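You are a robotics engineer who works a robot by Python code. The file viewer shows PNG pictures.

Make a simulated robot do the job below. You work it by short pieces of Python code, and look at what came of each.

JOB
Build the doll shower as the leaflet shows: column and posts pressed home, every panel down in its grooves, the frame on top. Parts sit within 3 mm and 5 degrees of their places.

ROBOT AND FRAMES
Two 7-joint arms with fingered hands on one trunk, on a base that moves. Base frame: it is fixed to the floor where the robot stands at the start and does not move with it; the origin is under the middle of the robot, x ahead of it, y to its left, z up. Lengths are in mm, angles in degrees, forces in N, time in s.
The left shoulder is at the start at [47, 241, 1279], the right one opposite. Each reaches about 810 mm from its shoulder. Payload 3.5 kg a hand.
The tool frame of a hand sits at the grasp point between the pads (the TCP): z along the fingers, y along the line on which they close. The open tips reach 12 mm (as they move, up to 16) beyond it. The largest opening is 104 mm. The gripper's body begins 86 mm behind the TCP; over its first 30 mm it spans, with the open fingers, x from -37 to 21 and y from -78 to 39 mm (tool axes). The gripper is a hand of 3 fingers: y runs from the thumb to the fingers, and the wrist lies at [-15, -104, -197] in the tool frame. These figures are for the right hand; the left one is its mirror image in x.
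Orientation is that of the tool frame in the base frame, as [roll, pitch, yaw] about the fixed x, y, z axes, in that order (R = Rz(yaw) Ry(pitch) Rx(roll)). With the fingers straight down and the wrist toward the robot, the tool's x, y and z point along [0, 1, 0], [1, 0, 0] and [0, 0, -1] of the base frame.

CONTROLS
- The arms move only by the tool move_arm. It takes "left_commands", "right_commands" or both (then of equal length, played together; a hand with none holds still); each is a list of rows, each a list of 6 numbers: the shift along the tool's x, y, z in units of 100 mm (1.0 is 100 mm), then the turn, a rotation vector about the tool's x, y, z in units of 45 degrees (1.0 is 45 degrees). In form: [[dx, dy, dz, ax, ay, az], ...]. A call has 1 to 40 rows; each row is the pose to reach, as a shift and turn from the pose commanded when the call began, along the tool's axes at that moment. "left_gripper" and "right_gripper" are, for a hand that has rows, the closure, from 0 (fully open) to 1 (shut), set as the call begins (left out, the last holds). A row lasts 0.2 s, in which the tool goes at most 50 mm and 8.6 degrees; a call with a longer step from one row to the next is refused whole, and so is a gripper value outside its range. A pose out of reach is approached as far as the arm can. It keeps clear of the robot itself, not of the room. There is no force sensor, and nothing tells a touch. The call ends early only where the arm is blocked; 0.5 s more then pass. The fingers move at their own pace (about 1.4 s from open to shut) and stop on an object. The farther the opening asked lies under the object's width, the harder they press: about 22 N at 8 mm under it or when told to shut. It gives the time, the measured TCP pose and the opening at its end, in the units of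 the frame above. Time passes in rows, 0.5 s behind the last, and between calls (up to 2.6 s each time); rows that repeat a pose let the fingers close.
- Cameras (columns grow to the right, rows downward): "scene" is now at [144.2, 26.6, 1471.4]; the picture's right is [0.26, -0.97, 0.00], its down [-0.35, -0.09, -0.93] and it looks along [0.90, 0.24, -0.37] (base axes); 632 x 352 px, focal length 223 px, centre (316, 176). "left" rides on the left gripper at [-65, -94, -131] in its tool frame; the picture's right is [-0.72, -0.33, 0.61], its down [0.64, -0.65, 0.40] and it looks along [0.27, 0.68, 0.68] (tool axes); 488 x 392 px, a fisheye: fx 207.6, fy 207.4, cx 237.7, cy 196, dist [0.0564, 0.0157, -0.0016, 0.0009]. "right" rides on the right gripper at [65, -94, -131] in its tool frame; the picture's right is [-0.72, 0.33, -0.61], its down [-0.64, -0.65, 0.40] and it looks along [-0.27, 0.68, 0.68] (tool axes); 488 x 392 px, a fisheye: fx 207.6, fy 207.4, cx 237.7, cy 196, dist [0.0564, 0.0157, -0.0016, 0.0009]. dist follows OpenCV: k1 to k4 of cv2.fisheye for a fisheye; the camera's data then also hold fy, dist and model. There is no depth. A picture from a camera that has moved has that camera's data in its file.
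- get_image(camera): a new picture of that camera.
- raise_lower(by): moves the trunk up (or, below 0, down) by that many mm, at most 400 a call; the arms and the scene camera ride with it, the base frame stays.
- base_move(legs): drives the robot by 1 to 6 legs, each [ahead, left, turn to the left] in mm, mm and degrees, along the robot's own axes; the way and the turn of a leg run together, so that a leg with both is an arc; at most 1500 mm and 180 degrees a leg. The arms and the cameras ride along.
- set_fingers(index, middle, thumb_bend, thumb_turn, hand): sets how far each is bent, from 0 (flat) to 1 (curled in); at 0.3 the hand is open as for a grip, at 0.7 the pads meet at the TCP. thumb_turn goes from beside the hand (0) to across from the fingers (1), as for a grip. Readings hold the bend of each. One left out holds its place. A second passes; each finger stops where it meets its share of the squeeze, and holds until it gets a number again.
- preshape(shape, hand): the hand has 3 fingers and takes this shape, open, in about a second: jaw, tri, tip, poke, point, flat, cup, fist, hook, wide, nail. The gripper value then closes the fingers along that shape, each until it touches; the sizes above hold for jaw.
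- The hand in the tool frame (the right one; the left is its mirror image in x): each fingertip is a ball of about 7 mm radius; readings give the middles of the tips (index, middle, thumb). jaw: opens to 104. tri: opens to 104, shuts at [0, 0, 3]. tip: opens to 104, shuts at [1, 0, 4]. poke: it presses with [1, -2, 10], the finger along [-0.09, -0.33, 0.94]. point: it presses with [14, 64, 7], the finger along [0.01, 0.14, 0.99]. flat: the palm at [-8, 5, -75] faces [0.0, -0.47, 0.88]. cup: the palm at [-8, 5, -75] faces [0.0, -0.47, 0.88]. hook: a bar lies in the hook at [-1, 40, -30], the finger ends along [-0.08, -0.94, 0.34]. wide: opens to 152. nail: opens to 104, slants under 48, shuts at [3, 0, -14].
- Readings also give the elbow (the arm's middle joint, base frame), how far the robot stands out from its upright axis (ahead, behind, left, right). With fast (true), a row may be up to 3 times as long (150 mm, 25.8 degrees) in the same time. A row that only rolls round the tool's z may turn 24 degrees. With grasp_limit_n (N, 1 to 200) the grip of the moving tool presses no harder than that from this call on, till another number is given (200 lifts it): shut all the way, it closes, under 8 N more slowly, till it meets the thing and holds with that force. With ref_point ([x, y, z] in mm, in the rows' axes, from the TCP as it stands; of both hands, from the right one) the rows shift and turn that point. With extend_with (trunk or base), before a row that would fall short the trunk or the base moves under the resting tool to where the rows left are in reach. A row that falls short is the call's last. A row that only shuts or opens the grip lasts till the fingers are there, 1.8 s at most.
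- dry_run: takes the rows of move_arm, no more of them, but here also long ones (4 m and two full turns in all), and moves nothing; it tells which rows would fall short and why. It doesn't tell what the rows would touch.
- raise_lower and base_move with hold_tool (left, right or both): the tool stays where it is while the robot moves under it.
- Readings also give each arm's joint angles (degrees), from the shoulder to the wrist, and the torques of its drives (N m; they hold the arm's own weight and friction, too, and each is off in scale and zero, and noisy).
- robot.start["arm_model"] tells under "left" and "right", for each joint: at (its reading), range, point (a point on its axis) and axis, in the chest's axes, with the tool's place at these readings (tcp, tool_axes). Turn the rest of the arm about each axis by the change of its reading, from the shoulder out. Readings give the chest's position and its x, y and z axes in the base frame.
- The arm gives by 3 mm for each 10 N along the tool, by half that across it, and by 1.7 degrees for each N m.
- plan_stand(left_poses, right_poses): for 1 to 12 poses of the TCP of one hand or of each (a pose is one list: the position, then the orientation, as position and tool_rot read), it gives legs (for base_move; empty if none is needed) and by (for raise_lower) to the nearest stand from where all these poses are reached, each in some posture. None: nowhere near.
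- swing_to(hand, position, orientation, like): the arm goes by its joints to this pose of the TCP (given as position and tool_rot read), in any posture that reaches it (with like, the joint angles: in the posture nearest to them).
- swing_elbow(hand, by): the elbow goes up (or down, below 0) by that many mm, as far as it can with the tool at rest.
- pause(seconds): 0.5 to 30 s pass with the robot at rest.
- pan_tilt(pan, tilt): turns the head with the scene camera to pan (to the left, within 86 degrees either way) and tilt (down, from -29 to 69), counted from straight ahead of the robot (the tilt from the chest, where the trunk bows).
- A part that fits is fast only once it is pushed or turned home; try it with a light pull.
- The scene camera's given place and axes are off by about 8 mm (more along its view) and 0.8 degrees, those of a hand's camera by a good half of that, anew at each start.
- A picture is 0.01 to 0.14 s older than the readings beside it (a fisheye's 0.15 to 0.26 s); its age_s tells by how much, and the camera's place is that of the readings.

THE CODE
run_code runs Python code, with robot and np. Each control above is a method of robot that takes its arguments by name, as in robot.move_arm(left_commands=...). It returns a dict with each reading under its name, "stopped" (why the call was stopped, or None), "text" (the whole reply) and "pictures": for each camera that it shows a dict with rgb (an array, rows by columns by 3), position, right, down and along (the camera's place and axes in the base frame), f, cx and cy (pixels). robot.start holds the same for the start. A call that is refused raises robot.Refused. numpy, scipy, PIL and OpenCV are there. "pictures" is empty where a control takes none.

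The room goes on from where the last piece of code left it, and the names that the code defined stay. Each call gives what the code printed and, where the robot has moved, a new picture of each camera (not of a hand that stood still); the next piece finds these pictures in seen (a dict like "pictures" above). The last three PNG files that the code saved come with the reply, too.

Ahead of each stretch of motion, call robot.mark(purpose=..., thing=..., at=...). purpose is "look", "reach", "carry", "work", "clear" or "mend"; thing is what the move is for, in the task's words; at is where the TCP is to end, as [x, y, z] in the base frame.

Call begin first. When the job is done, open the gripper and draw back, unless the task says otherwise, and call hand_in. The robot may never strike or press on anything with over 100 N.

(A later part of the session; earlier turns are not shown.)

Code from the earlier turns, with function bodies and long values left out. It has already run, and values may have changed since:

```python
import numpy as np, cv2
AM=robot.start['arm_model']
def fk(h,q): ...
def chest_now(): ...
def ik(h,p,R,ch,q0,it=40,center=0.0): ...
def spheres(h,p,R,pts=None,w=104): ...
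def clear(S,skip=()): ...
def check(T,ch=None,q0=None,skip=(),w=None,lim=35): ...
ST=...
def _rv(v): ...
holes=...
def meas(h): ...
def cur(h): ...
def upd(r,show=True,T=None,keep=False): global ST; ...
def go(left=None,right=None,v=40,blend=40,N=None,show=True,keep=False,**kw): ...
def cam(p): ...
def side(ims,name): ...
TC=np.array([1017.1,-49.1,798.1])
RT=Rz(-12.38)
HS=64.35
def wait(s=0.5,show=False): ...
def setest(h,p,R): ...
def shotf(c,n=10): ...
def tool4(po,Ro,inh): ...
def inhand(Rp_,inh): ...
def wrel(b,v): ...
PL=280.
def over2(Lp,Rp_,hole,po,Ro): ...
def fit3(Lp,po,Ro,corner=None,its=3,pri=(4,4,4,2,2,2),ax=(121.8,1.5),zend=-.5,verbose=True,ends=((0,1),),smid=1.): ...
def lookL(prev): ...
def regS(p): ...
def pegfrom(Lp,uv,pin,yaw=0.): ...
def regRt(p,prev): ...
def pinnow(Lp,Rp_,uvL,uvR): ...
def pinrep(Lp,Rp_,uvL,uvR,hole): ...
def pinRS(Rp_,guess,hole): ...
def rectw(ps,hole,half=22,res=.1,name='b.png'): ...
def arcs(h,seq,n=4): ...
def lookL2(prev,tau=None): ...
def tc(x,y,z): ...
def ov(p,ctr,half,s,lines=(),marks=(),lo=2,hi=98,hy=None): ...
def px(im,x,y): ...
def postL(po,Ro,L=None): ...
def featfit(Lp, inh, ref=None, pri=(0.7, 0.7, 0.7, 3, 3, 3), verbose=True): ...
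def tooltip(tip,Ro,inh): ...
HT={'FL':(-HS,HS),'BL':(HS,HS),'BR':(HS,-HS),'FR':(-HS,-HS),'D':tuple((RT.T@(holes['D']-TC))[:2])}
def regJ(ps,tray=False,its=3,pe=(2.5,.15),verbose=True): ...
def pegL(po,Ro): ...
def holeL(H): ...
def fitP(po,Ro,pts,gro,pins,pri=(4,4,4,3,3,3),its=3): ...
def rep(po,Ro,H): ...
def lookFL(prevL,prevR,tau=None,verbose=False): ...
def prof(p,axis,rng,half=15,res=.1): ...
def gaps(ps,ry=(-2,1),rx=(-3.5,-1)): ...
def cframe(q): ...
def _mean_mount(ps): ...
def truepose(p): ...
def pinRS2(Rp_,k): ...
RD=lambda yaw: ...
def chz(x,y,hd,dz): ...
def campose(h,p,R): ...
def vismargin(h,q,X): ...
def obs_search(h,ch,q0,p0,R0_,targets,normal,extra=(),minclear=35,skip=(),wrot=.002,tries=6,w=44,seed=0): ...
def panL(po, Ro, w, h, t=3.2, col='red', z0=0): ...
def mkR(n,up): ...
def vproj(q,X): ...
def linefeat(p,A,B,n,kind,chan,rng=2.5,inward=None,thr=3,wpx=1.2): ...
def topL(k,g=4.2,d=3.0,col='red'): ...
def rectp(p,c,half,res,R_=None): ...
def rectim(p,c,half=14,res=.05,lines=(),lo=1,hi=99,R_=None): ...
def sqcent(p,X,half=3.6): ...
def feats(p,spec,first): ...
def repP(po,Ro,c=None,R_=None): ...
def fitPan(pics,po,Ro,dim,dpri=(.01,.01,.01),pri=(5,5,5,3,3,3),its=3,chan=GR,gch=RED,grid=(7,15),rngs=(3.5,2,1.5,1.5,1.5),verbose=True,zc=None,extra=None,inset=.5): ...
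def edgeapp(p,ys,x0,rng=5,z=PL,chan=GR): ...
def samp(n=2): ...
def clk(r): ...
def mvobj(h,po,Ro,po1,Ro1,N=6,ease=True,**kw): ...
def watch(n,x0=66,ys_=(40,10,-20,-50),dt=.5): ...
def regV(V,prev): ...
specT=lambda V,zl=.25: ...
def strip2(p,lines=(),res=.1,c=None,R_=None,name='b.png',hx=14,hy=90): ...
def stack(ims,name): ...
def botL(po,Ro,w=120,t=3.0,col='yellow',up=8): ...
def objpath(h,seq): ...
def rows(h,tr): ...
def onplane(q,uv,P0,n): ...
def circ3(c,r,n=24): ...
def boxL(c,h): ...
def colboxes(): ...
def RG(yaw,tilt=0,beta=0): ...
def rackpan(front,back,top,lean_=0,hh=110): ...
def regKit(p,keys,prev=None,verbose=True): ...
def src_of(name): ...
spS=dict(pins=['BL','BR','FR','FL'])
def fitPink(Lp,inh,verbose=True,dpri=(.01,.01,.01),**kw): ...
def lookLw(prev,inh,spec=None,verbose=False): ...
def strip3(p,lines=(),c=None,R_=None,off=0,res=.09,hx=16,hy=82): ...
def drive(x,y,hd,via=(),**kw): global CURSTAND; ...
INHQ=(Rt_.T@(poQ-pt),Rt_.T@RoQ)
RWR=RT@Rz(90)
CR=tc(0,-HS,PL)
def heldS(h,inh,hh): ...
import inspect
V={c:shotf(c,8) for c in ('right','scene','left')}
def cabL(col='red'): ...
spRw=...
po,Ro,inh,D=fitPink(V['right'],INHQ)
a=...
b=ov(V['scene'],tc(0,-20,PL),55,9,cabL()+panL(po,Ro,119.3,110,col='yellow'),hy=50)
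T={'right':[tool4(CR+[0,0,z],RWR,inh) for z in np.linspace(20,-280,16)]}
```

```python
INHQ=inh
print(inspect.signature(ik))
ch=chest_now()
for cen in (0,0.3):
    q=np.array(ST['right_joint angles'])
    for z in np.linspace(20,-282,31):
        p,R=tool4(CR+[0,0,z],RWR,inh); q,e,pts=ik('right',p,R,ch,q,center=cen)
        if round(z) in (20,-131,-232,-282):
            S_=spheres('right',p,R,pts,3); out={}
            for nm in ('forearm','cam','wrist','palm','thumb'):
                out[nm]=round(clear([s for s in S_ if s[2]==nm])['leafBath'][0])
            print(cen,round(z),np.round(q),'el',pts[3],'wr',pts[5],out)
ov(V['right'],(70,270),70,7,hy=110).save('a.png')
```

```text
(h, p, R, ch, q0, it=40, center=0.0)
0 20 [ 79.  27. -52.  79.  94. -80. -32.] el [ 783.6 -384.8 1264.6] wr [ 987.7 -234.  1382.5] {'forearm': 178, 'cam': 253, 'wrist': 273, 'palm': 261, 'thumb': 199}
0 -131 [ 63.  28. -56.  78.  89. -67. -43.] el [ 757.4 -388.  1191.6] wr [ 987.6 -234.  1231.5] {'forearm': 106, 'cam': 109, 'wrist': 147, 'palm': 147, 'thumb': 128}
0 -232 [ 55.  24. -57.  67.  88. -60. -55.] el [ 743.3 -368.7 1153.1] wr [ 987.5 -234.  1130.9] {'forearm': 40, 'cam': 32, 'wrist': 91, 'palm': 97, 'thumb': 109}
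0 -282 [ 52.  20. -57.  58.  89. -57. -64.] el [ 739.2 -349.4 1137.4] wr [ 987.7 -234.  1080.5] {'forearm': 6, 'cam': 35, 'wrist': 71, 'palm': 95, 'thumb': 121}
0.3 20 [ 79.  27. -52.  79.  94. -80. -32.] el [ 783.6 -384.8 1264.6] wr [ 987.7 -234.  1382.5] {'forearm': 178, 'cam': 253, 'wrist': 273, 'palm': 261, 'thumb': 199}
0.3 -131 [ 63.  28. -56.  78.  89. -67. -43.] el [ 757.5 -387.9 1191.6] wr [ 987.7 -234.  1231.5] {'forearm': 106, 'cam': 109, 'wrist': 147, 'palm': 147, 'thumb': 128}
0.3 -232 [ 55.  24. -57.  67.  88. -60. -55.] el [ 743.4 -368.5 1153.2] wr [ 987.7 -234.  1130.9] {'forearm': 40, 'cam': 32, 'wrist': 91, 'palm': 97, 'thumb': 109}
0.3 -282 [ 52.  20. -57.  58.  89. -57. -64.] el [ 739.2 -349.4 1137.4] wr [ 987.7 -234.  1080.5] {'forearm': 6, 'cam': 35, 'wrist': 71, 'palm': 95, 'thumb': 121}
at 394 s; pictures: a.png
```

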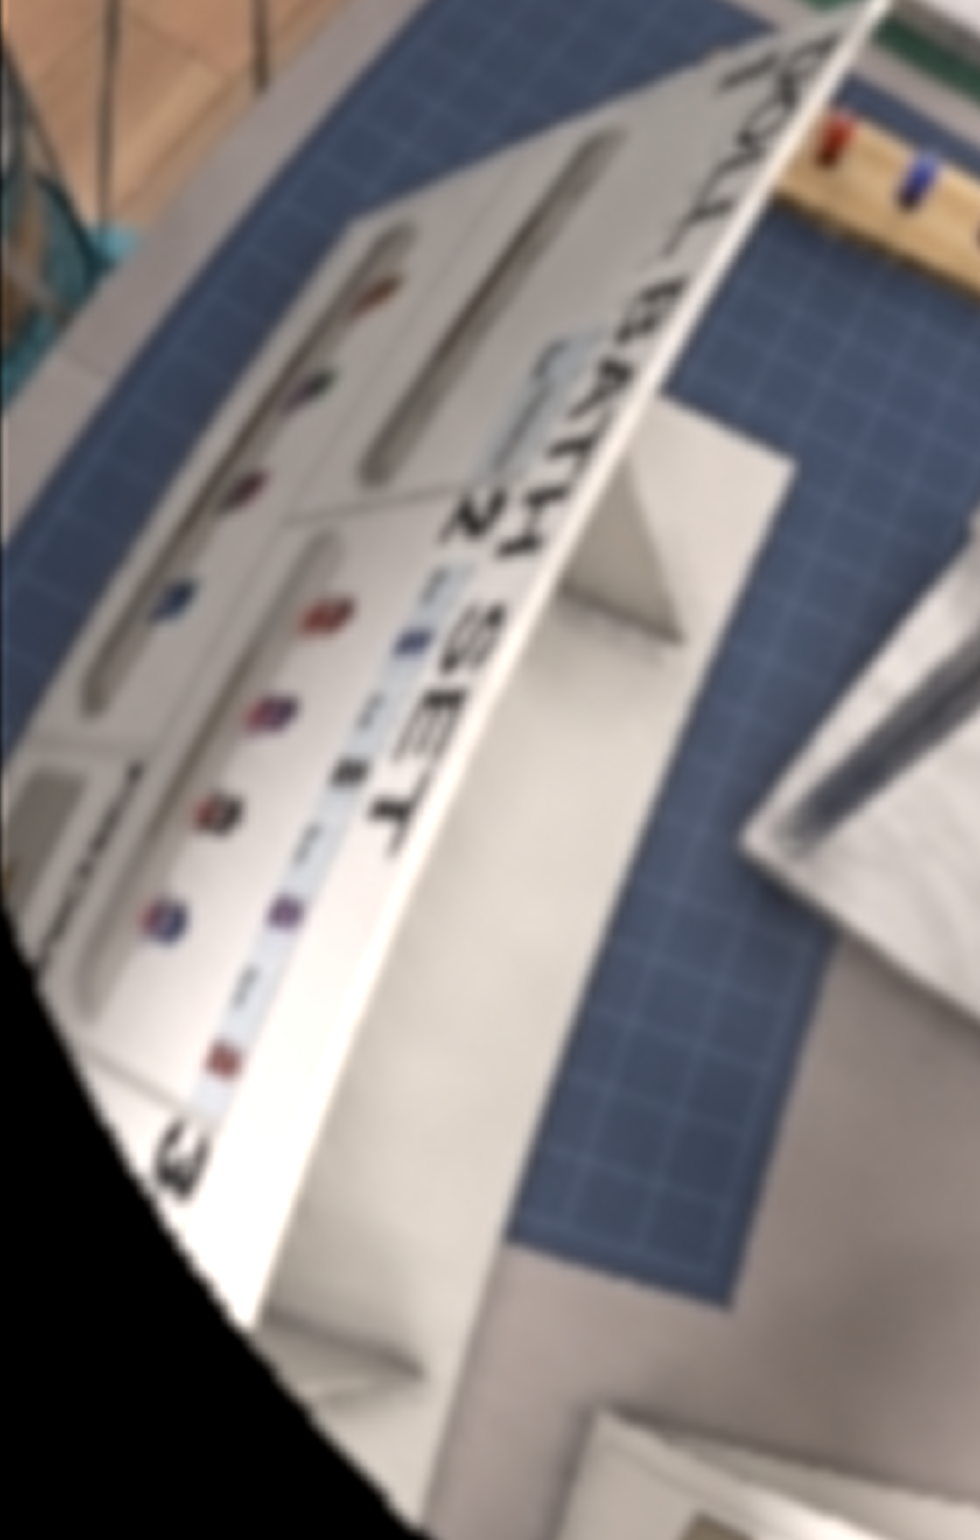

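```python
def nullmove(h,p,R,q,dz,ch=None):
    ch=ch or chest_now(); q=np.array(q,float); q,e,pts=ik(h,p,R,ch,q); z1=pts[3][2]+dz
    for it in range(200):
        t,R_,P_,axs=fk(h,q); J=np.vstack([np.cross(axs,t-P_).T,axs.T*100]); n=np.linalg.svd(J)[2][-1]
        _,_,pa=ik(h,p,R,ch,q+n*0.5); g=pa[3][2]-pts[3][2]
        if abs(z1-pts[3][2])<1.5 or abs(g)<.02: break
        q,e,pts=ik(h,p,R,ch,q+n*np.clip(.5*(z1-pts[3][2])/g,-2,2))
    return q,pts
print(AM['right']['range'])
for dz in (0,50,80,110):
    q,pts=nullmove('right',*cur('right'),ST['right_joint angles'],dz); print(dz,'start',np.round(q),pts[3])
    for z in np.linspace(20,-282,31):
        p,R=tool4(CR+[0,0,z],RWR,inh); q,e,pts=ik('right',p,R,ch,q)
        if round(z) in (20,-282):
            S_=spheres('right',p,R,pts,3); print('   ',round(z),np.round(q),'el',pts[3],round(clear([s for s in S_ if s[2]=='forearm'])['leafBath'][0]))
```

```text
[[-66.0, 170.0], [-23.0, 147.0], [-147.0, 147.0], [2.0, 144.0], [-164.0, 164.0], [-115.0, 115.0], [-172.0, 172.0]]
0 start [ 78.  33. -50.  89.  96. -81. -27.] [ 768.3 -415.2 1263. ]
    20 [ 79.  27. -52.  79.  94. -80. -32.] el [ 783.6 -384.8 1264.6] 178
    -282 [ 52.  20. -57.  58.  89. -57. -64.] el [ 739.2 -349.4 1137.4] 6
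50 start [ 90.  39. -70.  89. 109. -69. -30.] [ 760.1 -437.7 1312. ]
    20 [ 90.  32. -71.  79. 108. -69. -34.] el [ 779.  -405.2 1308.6] 222
    -282 [ 60.  23. -75.  58. 105. -48. -65.] el [ 753.8 -362.2 1165.2] 19
80 start [ 98.  41. -82.  89. 117. -62. -33.] [ 754.6 -443.7 1343. ]
    20 [ 97.  33. -83.  79. 117. -62. -37.] el [ 775.5 -410.7 1337.2] 248
    -282 [ 65.  24. -86.  58. 115. -44. -67.] el [ 762.6 -365.2 1182.5] 27
110 start [107.  41. -95.  89. 126. -56. -37.] [ 749.1 -444.2 1372.8]
    20 [104.  33. -95.  79. 126. -57. -41.] el [ 771.7 -411.1 1364.8] 269
    -282 [ 69.  24. -95.  58. 125. -40. -71.] el [ 770.3 -365.1 1198.2] 35
at 394 s; pictures: none, as the robot has not moved
```

```python
robot.mark(purpose='carry',thing='pink panel (right side)',at=[round(float(a)) for a in tool4(CR+[0,0,17],RWR,INHQ)[0]])
pt,Rt_=truepose(V['right']); dcorr=(pt-meas('right')[0],Rt_@meas('right')[1].T)
upd(robot.swing_elbow(hand='right',by=80))
pm,Rm=meas('right'); setest('right',pm+dcorr[0],dcorr[1]@Rm)
Rg=RWR@_rv(np.radians([1.0,0,0]))
go(right=[tool4(CR+[0,0,17],Rg,INHQ)],N=6,keep=True)
wait(1.0)
def lookRw(prev,spec=None,verbose=False,n=10):
    V={c:shotf(c,n) for c in ('right','scene')}
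    for c in V: V[c]['E']=prev[c]['E'].copy()
    regJ([(V['right'],spec or spRw),(V['scene'],dict(pins=['BL','FL']))],verbose=verbose)
    return V
V1=lookRw(V,verbose=True)
po,Ro,inh,D=fitPink(V1['right'],INHQ); repP(po,Ro,CR,RWR)
a=ov(V1['right'],tc(0,-HS,PL),80,6,cabL()+panL(po,Ro,119.3,110,col='yellow'),hy=60)
b=ov(V1['scene'],tc(0,-HS,PL+20),35,12,cabL()+panL(po,Ro,119.3,110,col='yellow'),hy=45)
side([a,b],'a.png')
```

```text
t 395.3 base [467.7, -31.7, 0.1] chest [488.6, -28.3, 1317.9] trunk [-411.0, 343.0]
  left [922.9, 293.1, 1192.0] [172.2, 0.2, -9.6] w 0.1 q [72.3, 52.4, -41.7, 73.4, 114.5, -107.2, -71.0] el [702.6, 442.8, 1264.7]
  right [963.9, -126.0, 1216.3] [172.0, -0.2, 168.7] w 0.0 q [97.0, 40.5, -80.1, 89.2, 115.8, -63.4, -32.5] el [754.4, -443.8, 1338.7]
    right meas-cmd [ 1.   0.2 -0.8] [-0.17, 0.12, 0.0]
t 396.7 base [467.7, -31.7, 0.1] chest [488.9, -28.4, 1317.9] trunk [-411.0, 343.0]
  left [923.1, 293.0, 1192.1] [172.3, 0.2, -9.6] w 0.1 q [72.3, 52.4, -41.7, 73.5, 114.5, -107.2, -71.0] el [702.6, 442.8, 1264.7]
  right [1000.8, -105.2, 1196.3] [172.9, -1.1, 168.7] w 0.0 q [94.7, 32.3, -80.1, 76.9, 115.2, -64.8, -37.3] el [775.3, -409.2, 1329.2]
right E [0.96, 1.46, 1.35, -0.1, 0.11, -0.07] pts [[-0.7, -0.4]] lines [(13, -0.5), (14, 0.1), (22, -0.0), (19, 0.2)]
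scene E [-0.34, 0.62, -0.3, -0.01, -0.0, 0.0] pts [[0.2, -0.2], [-0.2, 0.2]] lines []
rB11:-0.2 rL14:-0.1 rR14:0.0 rT5:-0.1 rv4:-0.0 rv7:-0.1 rv12:-0.1 rv12:0.2 rh11:0.2 rh9:-0.2 rh6:0.2 rh7:-0.2 rh6:0.4 rh6:-0.2 
x [-0.02, 0.06, 0.01, -0.0, -0.4, -0.26, 0.0, -0.0, 0.0] sd [0.52, 0.22, 0.64, 0.2, 0.21, 0.26, 0.01, 0.01, 0.01]
bottom mid [ 0.7 -2.3 15.7] rot [0.89, -0.32, -0.32] corners + [ 1.  57.2 16.6] - [  0.4 -61.8  14.8]
at 398 s; pictures: scene, right, a.png
```

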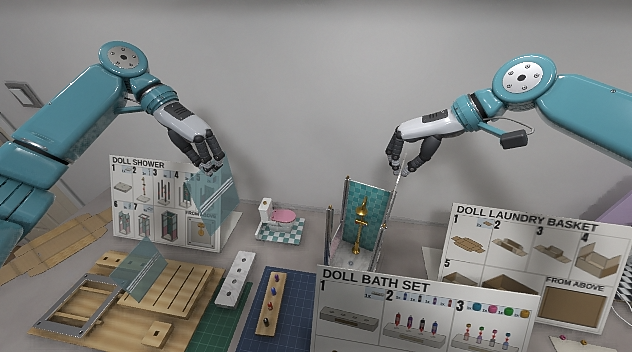

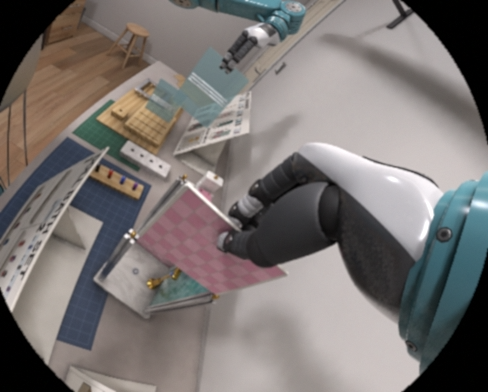

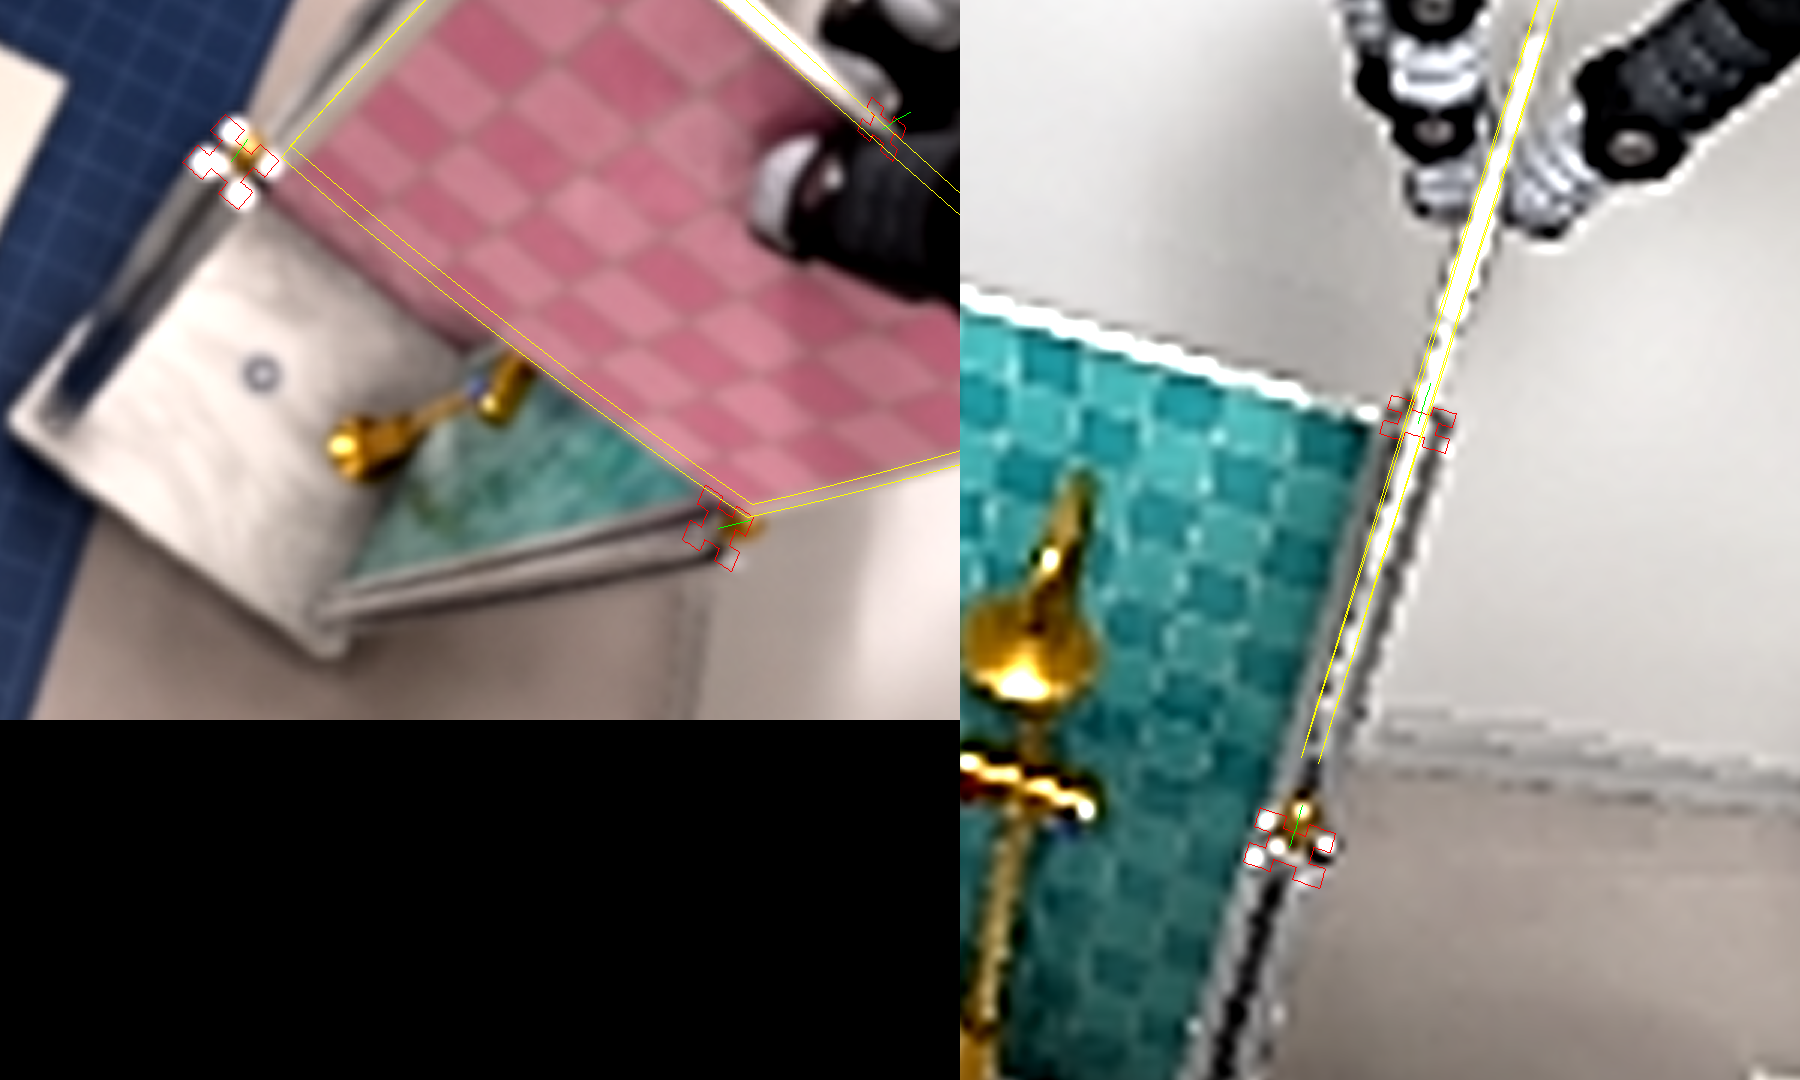

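```python
spRw2=dict(spRw); spRw2['sq']=[('FR',-1,-1,.25),('FR',1,-1,.25),('FR',-1,1,.25),('FR',1,1,.35)]
for it in range(2): regJ([(V1['right'],spRw2),(V1['scene'],dict(pins=['BL','FL','FR']))],verbose=it==1)
po,Ro,inh,D=fitPink(V1['right'],INHQ); repP(po,Ro,CR,RWR)
a=ov(V1['right'],holes['FR']+[0,0,PL+5],16,28,cabL()+botL(po,Ro,119.3))
b=ov(V1['right'],holes['BR']+[0,0,PL+5],16,28,cabL()+botL(po,Ro,119.3))
side([a,b],'a.png')
a=ov(V1['right'],holes['FR']+[0,0,PL+5],16,28)
b=ov(V1['right'],holes['BR']+[0,0,PL+5],16,28)
side([a,b],'b.png')
```

```text
right E [-1.19, 0.94, 0.36, -0.08, 0.3, -0.23] pts [[-0.6, -0.4], [-0.4, 0.1], [0.4, -0.0], [-0.1, 0.0], [-0.2, -0.4]] lines [(11, -0.7), (14, -0.0), (22, 0.0), (18, 0.1)]
scene E [-0.44, 0.82, -0.37, -0.02, -0.0, 0.01] pts [[0.2, -0.3], [-0.1, 0.1], [-0.1, 0.2]] lines []
rB11:-0.2 rL14:-0.1 rR14:0.0 rT5:-0.1 rv4:-0.0 rv7:-0.1 rv12:-0.1 rv12:0.2 rh11:0.2 rh9:-0.2 rh6:0.2 rh7:-0.2 rh6:0.4 rh6:-0.2 
x [-0.02, 0.06, 0.01, -0.0, -0.4, -0.26, 0.0, -0.0, 0.0] sd [0.52, 0.22, 0.64, 0.2, 0.21, 0.26, 0.01, 0.01, 0.01]
bottom mid [ 0.  -1.  15.6] rot [0.67, -0.42, -0.3] corners + [ 0.3 58.5 16.3] - [ -0.3 -60.5  14.9]
at 398 s; pictures: a.png, b.png
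```

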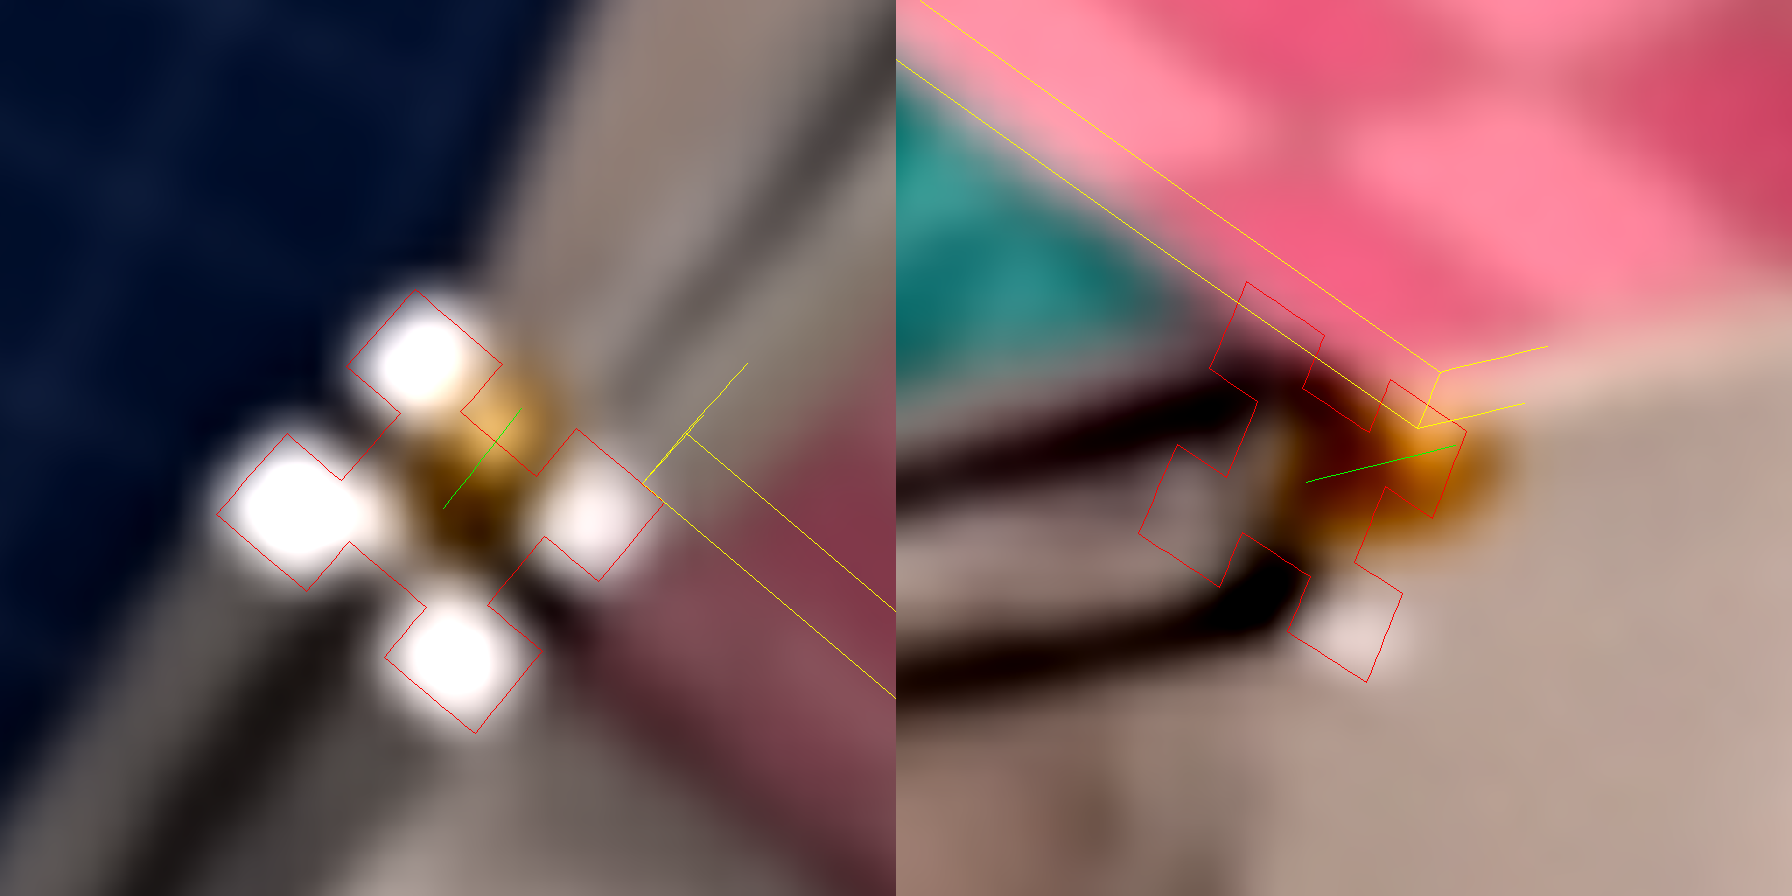

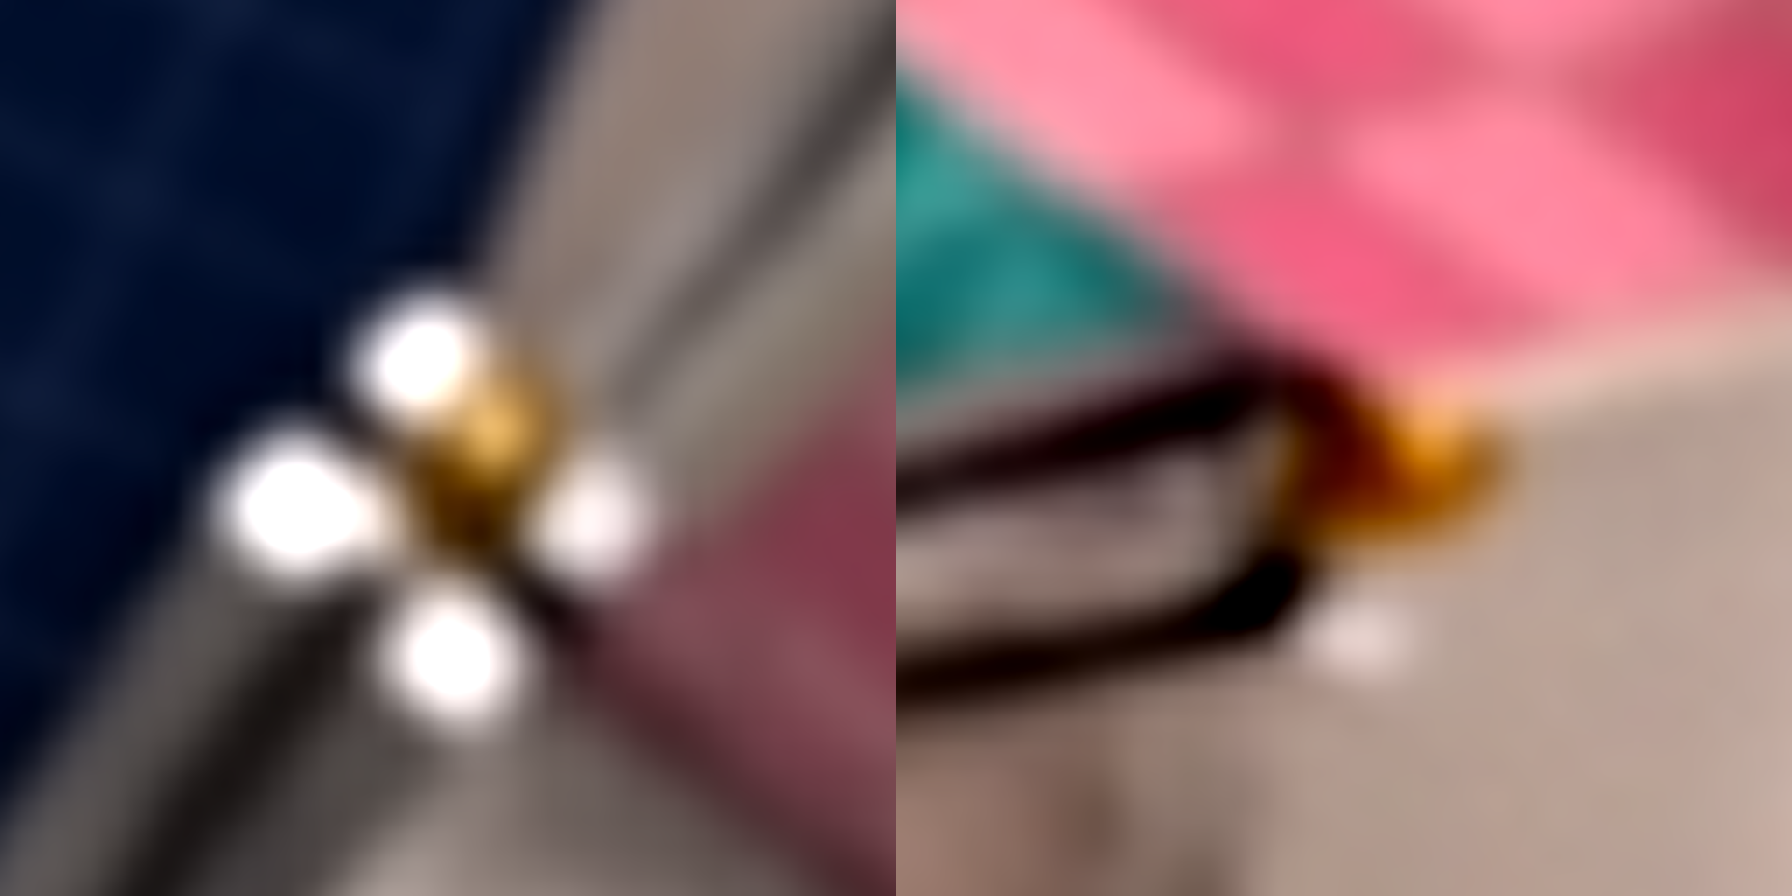

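```python
spRw2['sq']=[('FR',-1,-1,.25),('FR',1,-1,.25),('FR',-1,1,.25),('FR',1,1,.35),('BR',-1,-1,.35)]
for it in range(2): regJ([(V1['right'],spRw2),(V1['scene'],dict(pins=['BL','FL','FR']))],verbose=False)
po,Ro,inh,D=fitPink(V1['right'],INHQ,verbose=False); repP(po,Ro,CR,RWR); INHQ=inh
robot.mark(purpose='carry',thing='pink panel (right side)',at=[round(float(a)) for a in tool4(CR+[0,0,3],RWR,INHQ)[0]])
mvobj('right',po,Ro,CR+[0,0,3.5],RWR@_rv(np.radians([1.0,0,0])),N=4)
wait(0.8)
spRw3=dict(spRw2); spRw3['sq']=[('FR',-1,-1,.25),('FR',1,-1,.25),('FR',-1,1,.25),('BR',-1,-1,.35)]
V2=lookRw(V1,spRw3,verbose=True)
po,Ro,inh,D=fitPink(V2['right'],INHQ); repP(po,Ro,CR,RWR)
a=ov(V2['right'],holes['FR']+[0,0,PL+5],16,20,cabL()+botL(po,Ro,119.3))
b=ov(V2['right'],holes['BR']+[0,0,PL+5],16,20,cabL()+botL(po,Ro,119.3))
c=ov(V2['scene'],holes['FR']+[0,0,PL+15],16,20,cabL()+botL(po,Ro,119.3,up=60))
side([a,b,c],'a.png')
a=ov(V2['right'],holes['FR']+[0,0,PL+5],16,20)
b=ov(V2['right'],holes['BR']+[0,0,PL+5],16,20)
c=ov(V2['scene'],holes['FR']+[0,0,PL+15],16,20)
side([a,b,c],'b.png')
```

```text
bottom mid [-0.  -1.  17.1] rot [0.56, -0.36, 0.04] corners + [-0.1 58.5 17.6] - [  0.  -60.5  16.5]
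right E [1.0, 0.95, -0.51, 0.1, 0.13, -0.61] pts [[-0.8, -0.5], [-0.5, 0.2], [0.3, -0.1], [-0.3, 0.1], [1.7, -0.9]] lines [(11, -0.2), (14, 0.0), (22, 0.1), (17, -0.1)]
scene E [-0.3, 0.6, -0.31, -0.01, -0.0, 0.0] pts [[0.2, -0.2], [-0.2, 0.2]] lines []
rB14:-0.2 rL14:-0.1 rR14:0.0 rT5:-0.0 rv4:0.0 rv7:-0.1 rv12:-0.1 rv12:0.2 rh10:0.3 rh9:-0.1 rh6:0.2 rh7:-0.3 rh6:0.4 rh6:-0.2 
x [0.07, 0.01, -0.09, -0.04, 0.01, 0.01, 0.0, -0.0, -0.0] sd [0.52, 0.22, 0.65, 0.2, 0.22, 0.26, 0.01, 0.01, 0.01]
bottom mid [ 1.2 -0.1  3.4] rot [0.93, -0.09, 0.1] corners + [ 1.1 59.4  4.3] - [  1.3 -59.6   2.4]
at 400 s; pictures: scene, right, a.png, b.png
```

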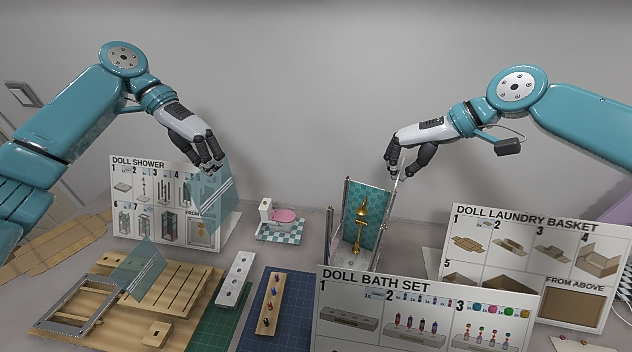

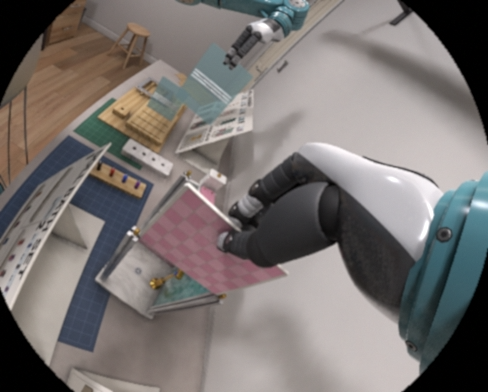

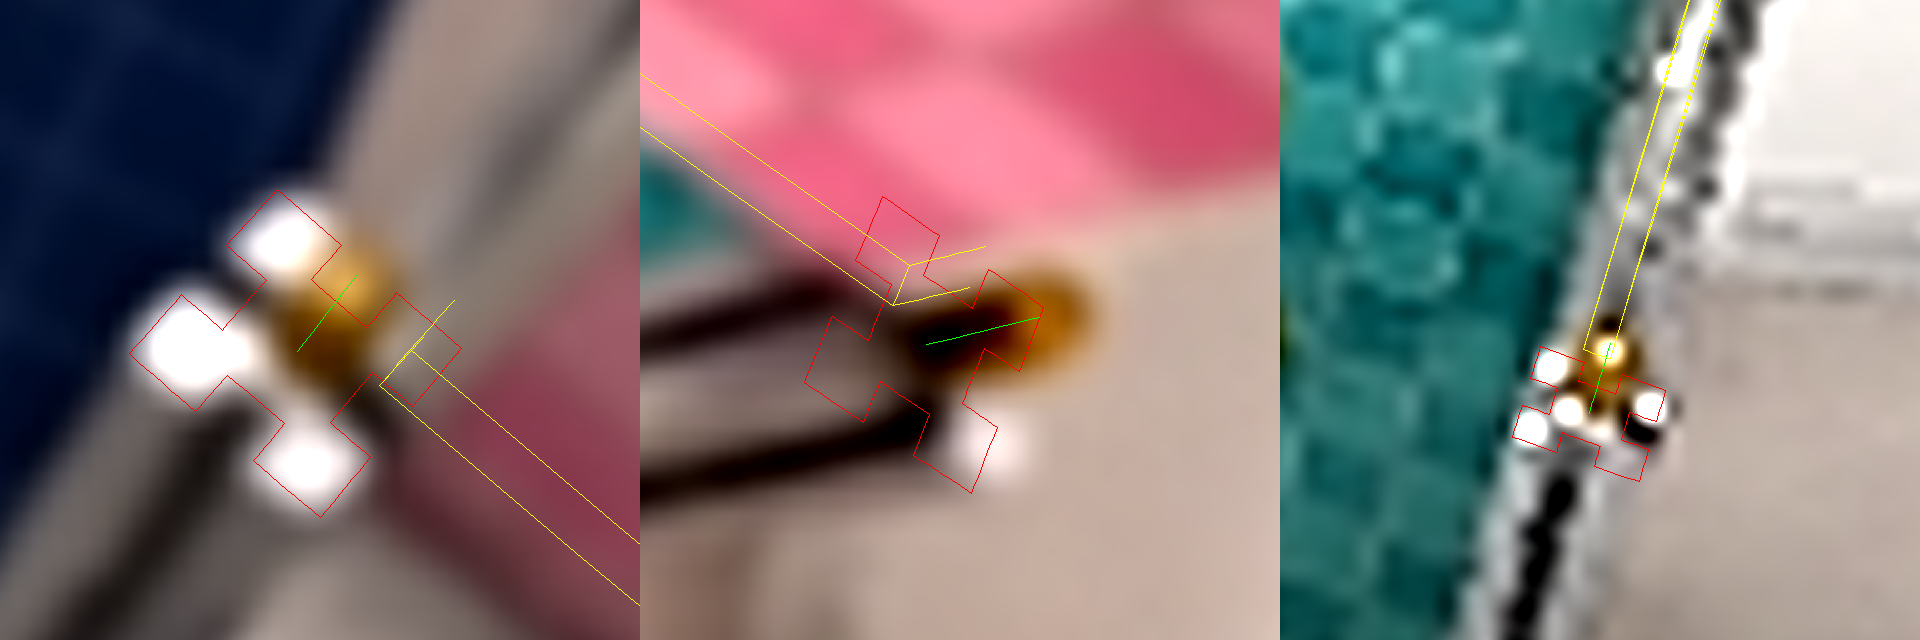

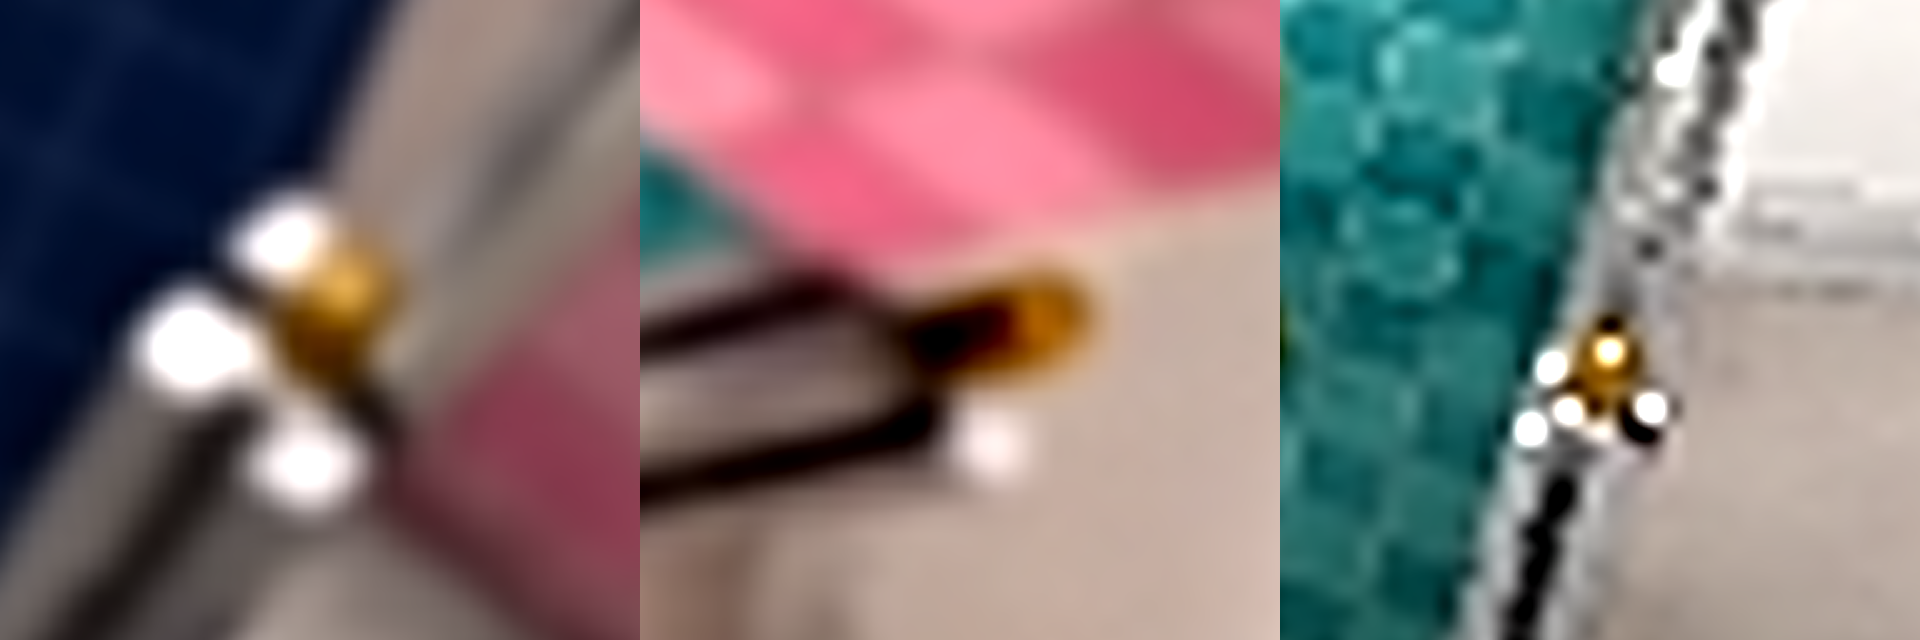

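```python
def regRw(V,spec,verbose=True):
    for it in range(2): regJ([(V['right'],spec),(V['scene'],dict(pins=['BL','FL','FR'],gro=[('FR',(-1,0),225,270,6),('FL',(-1,0),225,270,6)]))],verbose=verbose and it==1)
spRw4=dict(spRw); spRw4['pins']=['BR','FR']; spRw4['sq']=[('FR',-1,-1,.3),('FR',1,-1,.3),('FR',-1,1,.3)]
V2['right']['E']=V1['right']['E']*0
regRw(V2,spRw4)
po,Ro,inh,D=fitPink(V2['right'],INHQ,verbose=False); repP(po,Ro,CR,RWR)
def sceneoff(S,po,Ro,hh=110,segs=((55,25),(-25,-55)),chan=(1,1,1)):
    q=cam(S); out=[]
    for y0,y1 in segs:
        A,B_=po+Ro@[0,y0,hh],po+Ro@[0,y1,hh]; U=linefeat(S,A,B_,12,'ridge',chan,rng=2,thr=5,wpx=1.5)
        if len(U)<2: out.append(None); continue
        X=np.array([onplane(q,u,po+Ro@[0,0,hh],Ro[:,2]) for u in U]); L=(X-po)@Ro; out.append((len(U),np.round(L[:,0],1).tolist()))
    return out
print(sceneoff(V2['scene'],po,Ro))
c=ov(V2['scene'],po+Ro@[0,0,70],28,14,cabL()+panL(po,Ro,119.3,110,col='yellow'),hy=50,hi=100)
d=ov(V2['scene'],po+Ro@[0,0,70],28,14,hy=50,hi=100)
side([c,d],'a.png')
```

```text
right E [-0.66, 1.43, 1.24, -0.12, 0.31, -0.22] pts [[-0.1, -0.3], [-0.2, -0.3], [-0.7, -0.4], [-0.4, 0.2], [0.5, -0.1], [-0.1, -0.0]] lines [(10, -0.6), (14, -0.1), (22, 0.0), (16, -0.2)]
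scene E [-0.34, 0.79, -0.69, -0.02, 0.0, 0.01] pts [[0.1, -0.3], [-0.2, 0.1], [-0.2, 0.1]] lines [(6, -0.2), (6, 0.1)]
bottom mid [1.5 0.  1. ] rot [1.06, -0.15, -0.36] corners + [ 1.9 59.5  2.1] - [  1.1 -59.5  -0.1]
[(12, [-0.9, -0.8, -0.8, -0.4, -0.3, -0.3, -0.2, -0.2, -0.4, -0.4, -0.4, -0.5]), (12, [-0.4, -0.5, -0.2, -0.1, -0.0, -0.0, -0.0, -0.2, -0.2, -0.0, 0.2, 0.3])]
at 400 s; pictures: a.png
```

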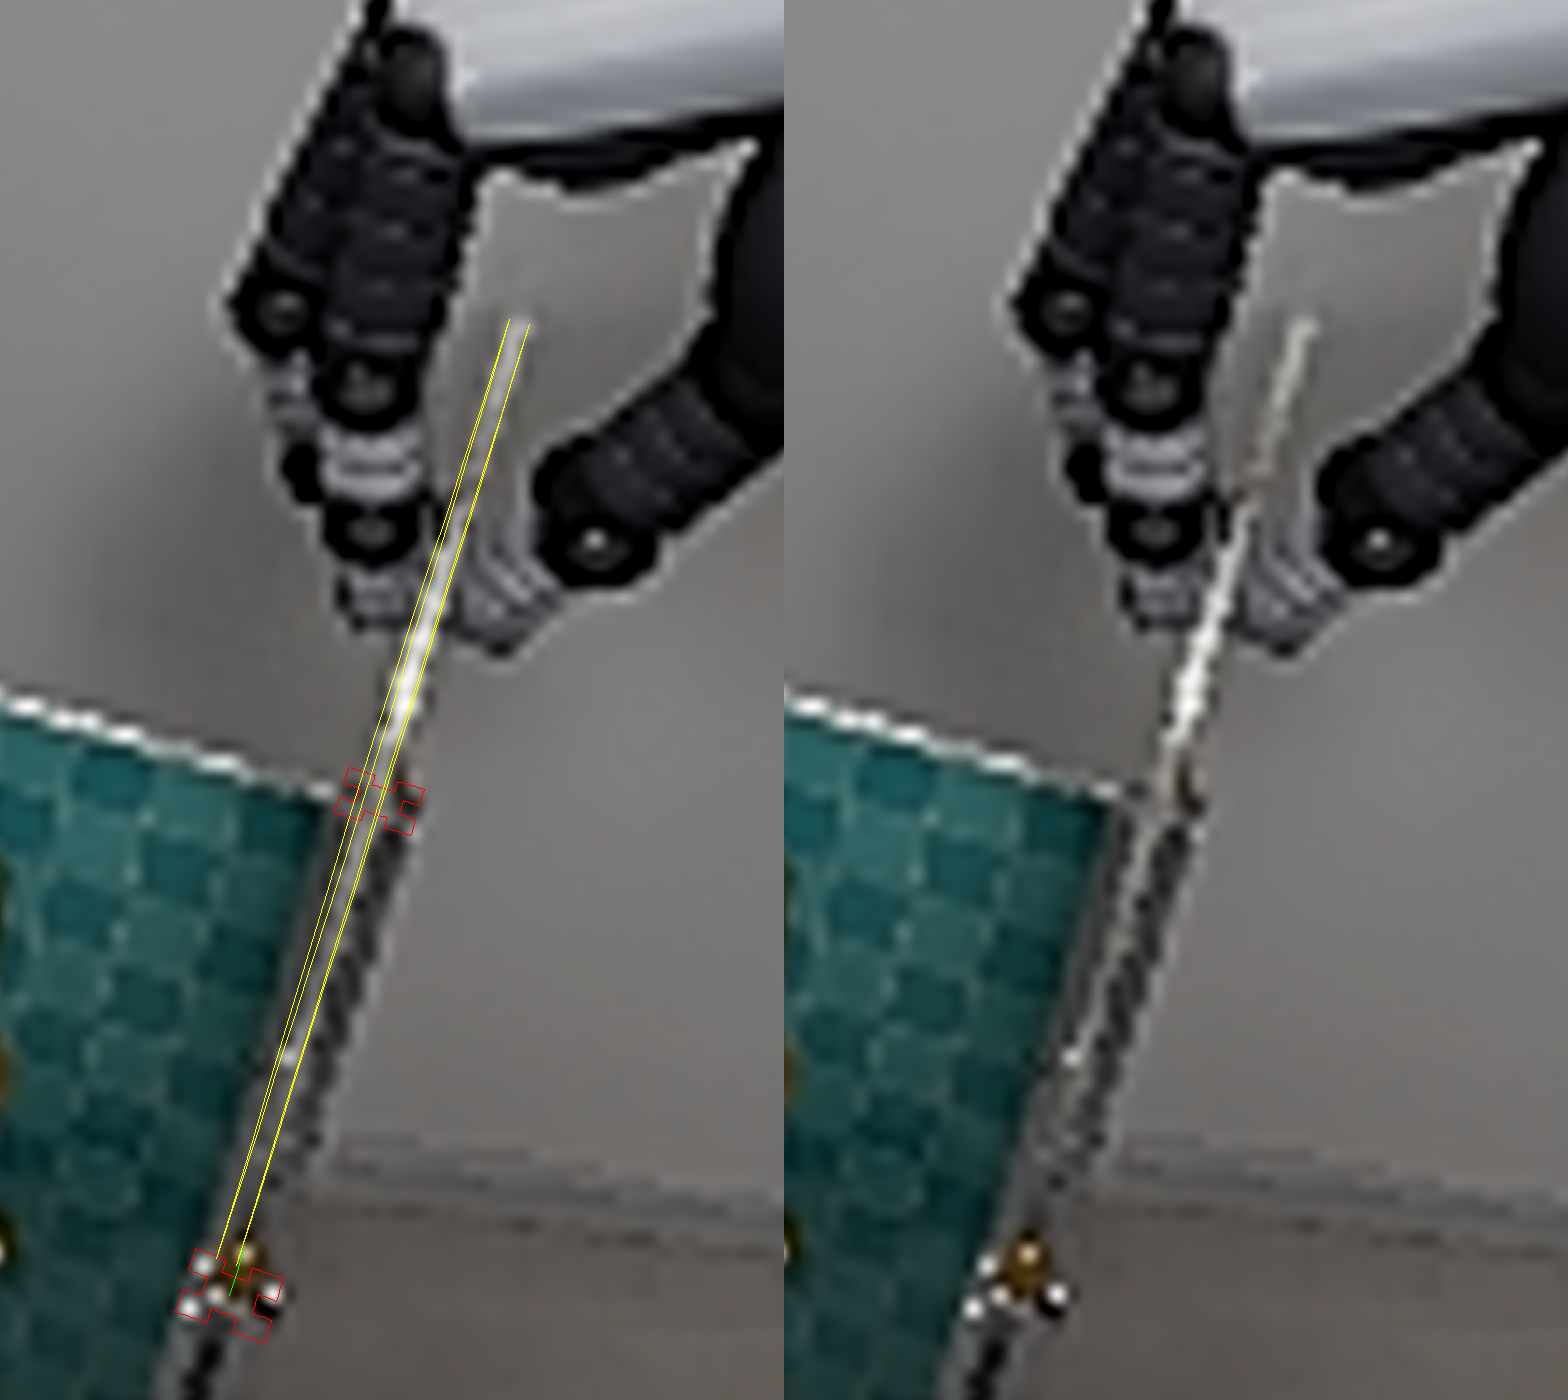

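```python
m0=meas('right')
mvobj('right',po,Ro,po-RWR[:,0]*1.25+[0,0,.3],Ro,N=2)
wait(0.6)
print(RWR.T@(meas('right')[0]-m0[0]))
def lookR4(prev,spec=None,verbose=True):
    V={c:shotf(c,10) for c in ('right','scene')}
    for c in V: V[c]['E']=prev[c]['E'].copy()
    regRw(V,spec or spRw4,verbose)
    po,Ro,inh,D=fitPink(V['right'],INHQ,verbose=False); repP(po,Ro,CR,RWR); print(sceneoff(V['scene'],po,Ro))
    a=ov(V['right'],holes['FR']+[0,0,PL+5],16,20,cabL()+botL(po,Ro,119.3))
    b=ov(V['right'],holes['BR']+[0,0,PL+5],16,20,cabL()+botL(po,Ro,119.3))
    c=ov(V['scene'],holes['FR']+[0,0,PL+50],18,16,hy=20*2,hi=100)
    side([a,b,c],'a.png')
    return V,po,Ro,inh
V3,po,Ro,inh=lookR4(V2)
```

```text
[-0.5  0.9  3.1]
right E [-0.81, 1.83, 0.84, -0.12, 0.22, -0.31] pts [[-0.1, -0.7], [-0.2, -0.4], [-0.6, -0.5], [-0.2, 0.1], [0.4, 0.1], [-0.3, -0.1]] lines [(10, -0.8), (14, -0.2), (22, 0.0), (17, -0.0)]
scene E [-0.21, 0.87, -0.39, -0.02, 0.0, 0.0] pts [[0.1, -0.3], [-0.3, 0.1], [-0.3, 0.1]] lines [(6, -0.1), (6, 0.1)]
bottom mid [ 0.  -0.2  1.1] rot [1.1, -0.1, -0.4] corners + [ 0.4 59.3  2.2] - [ -0.4 -59.7  -0.1]
[(12, [-1.0, -1.0, -0.9, -0.9, -0.8, -0.8, -0.8, -0.9, -0.8, -1.0, -0.9, -0.8]), (12, [-0.1, 0.2, -0.5, -1.0, -0.7, -0.2, -0.1, -0.5, -1.3, -1.0, -0.4, -0.2])]
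at 401 s; pictures: scene, a.png
```

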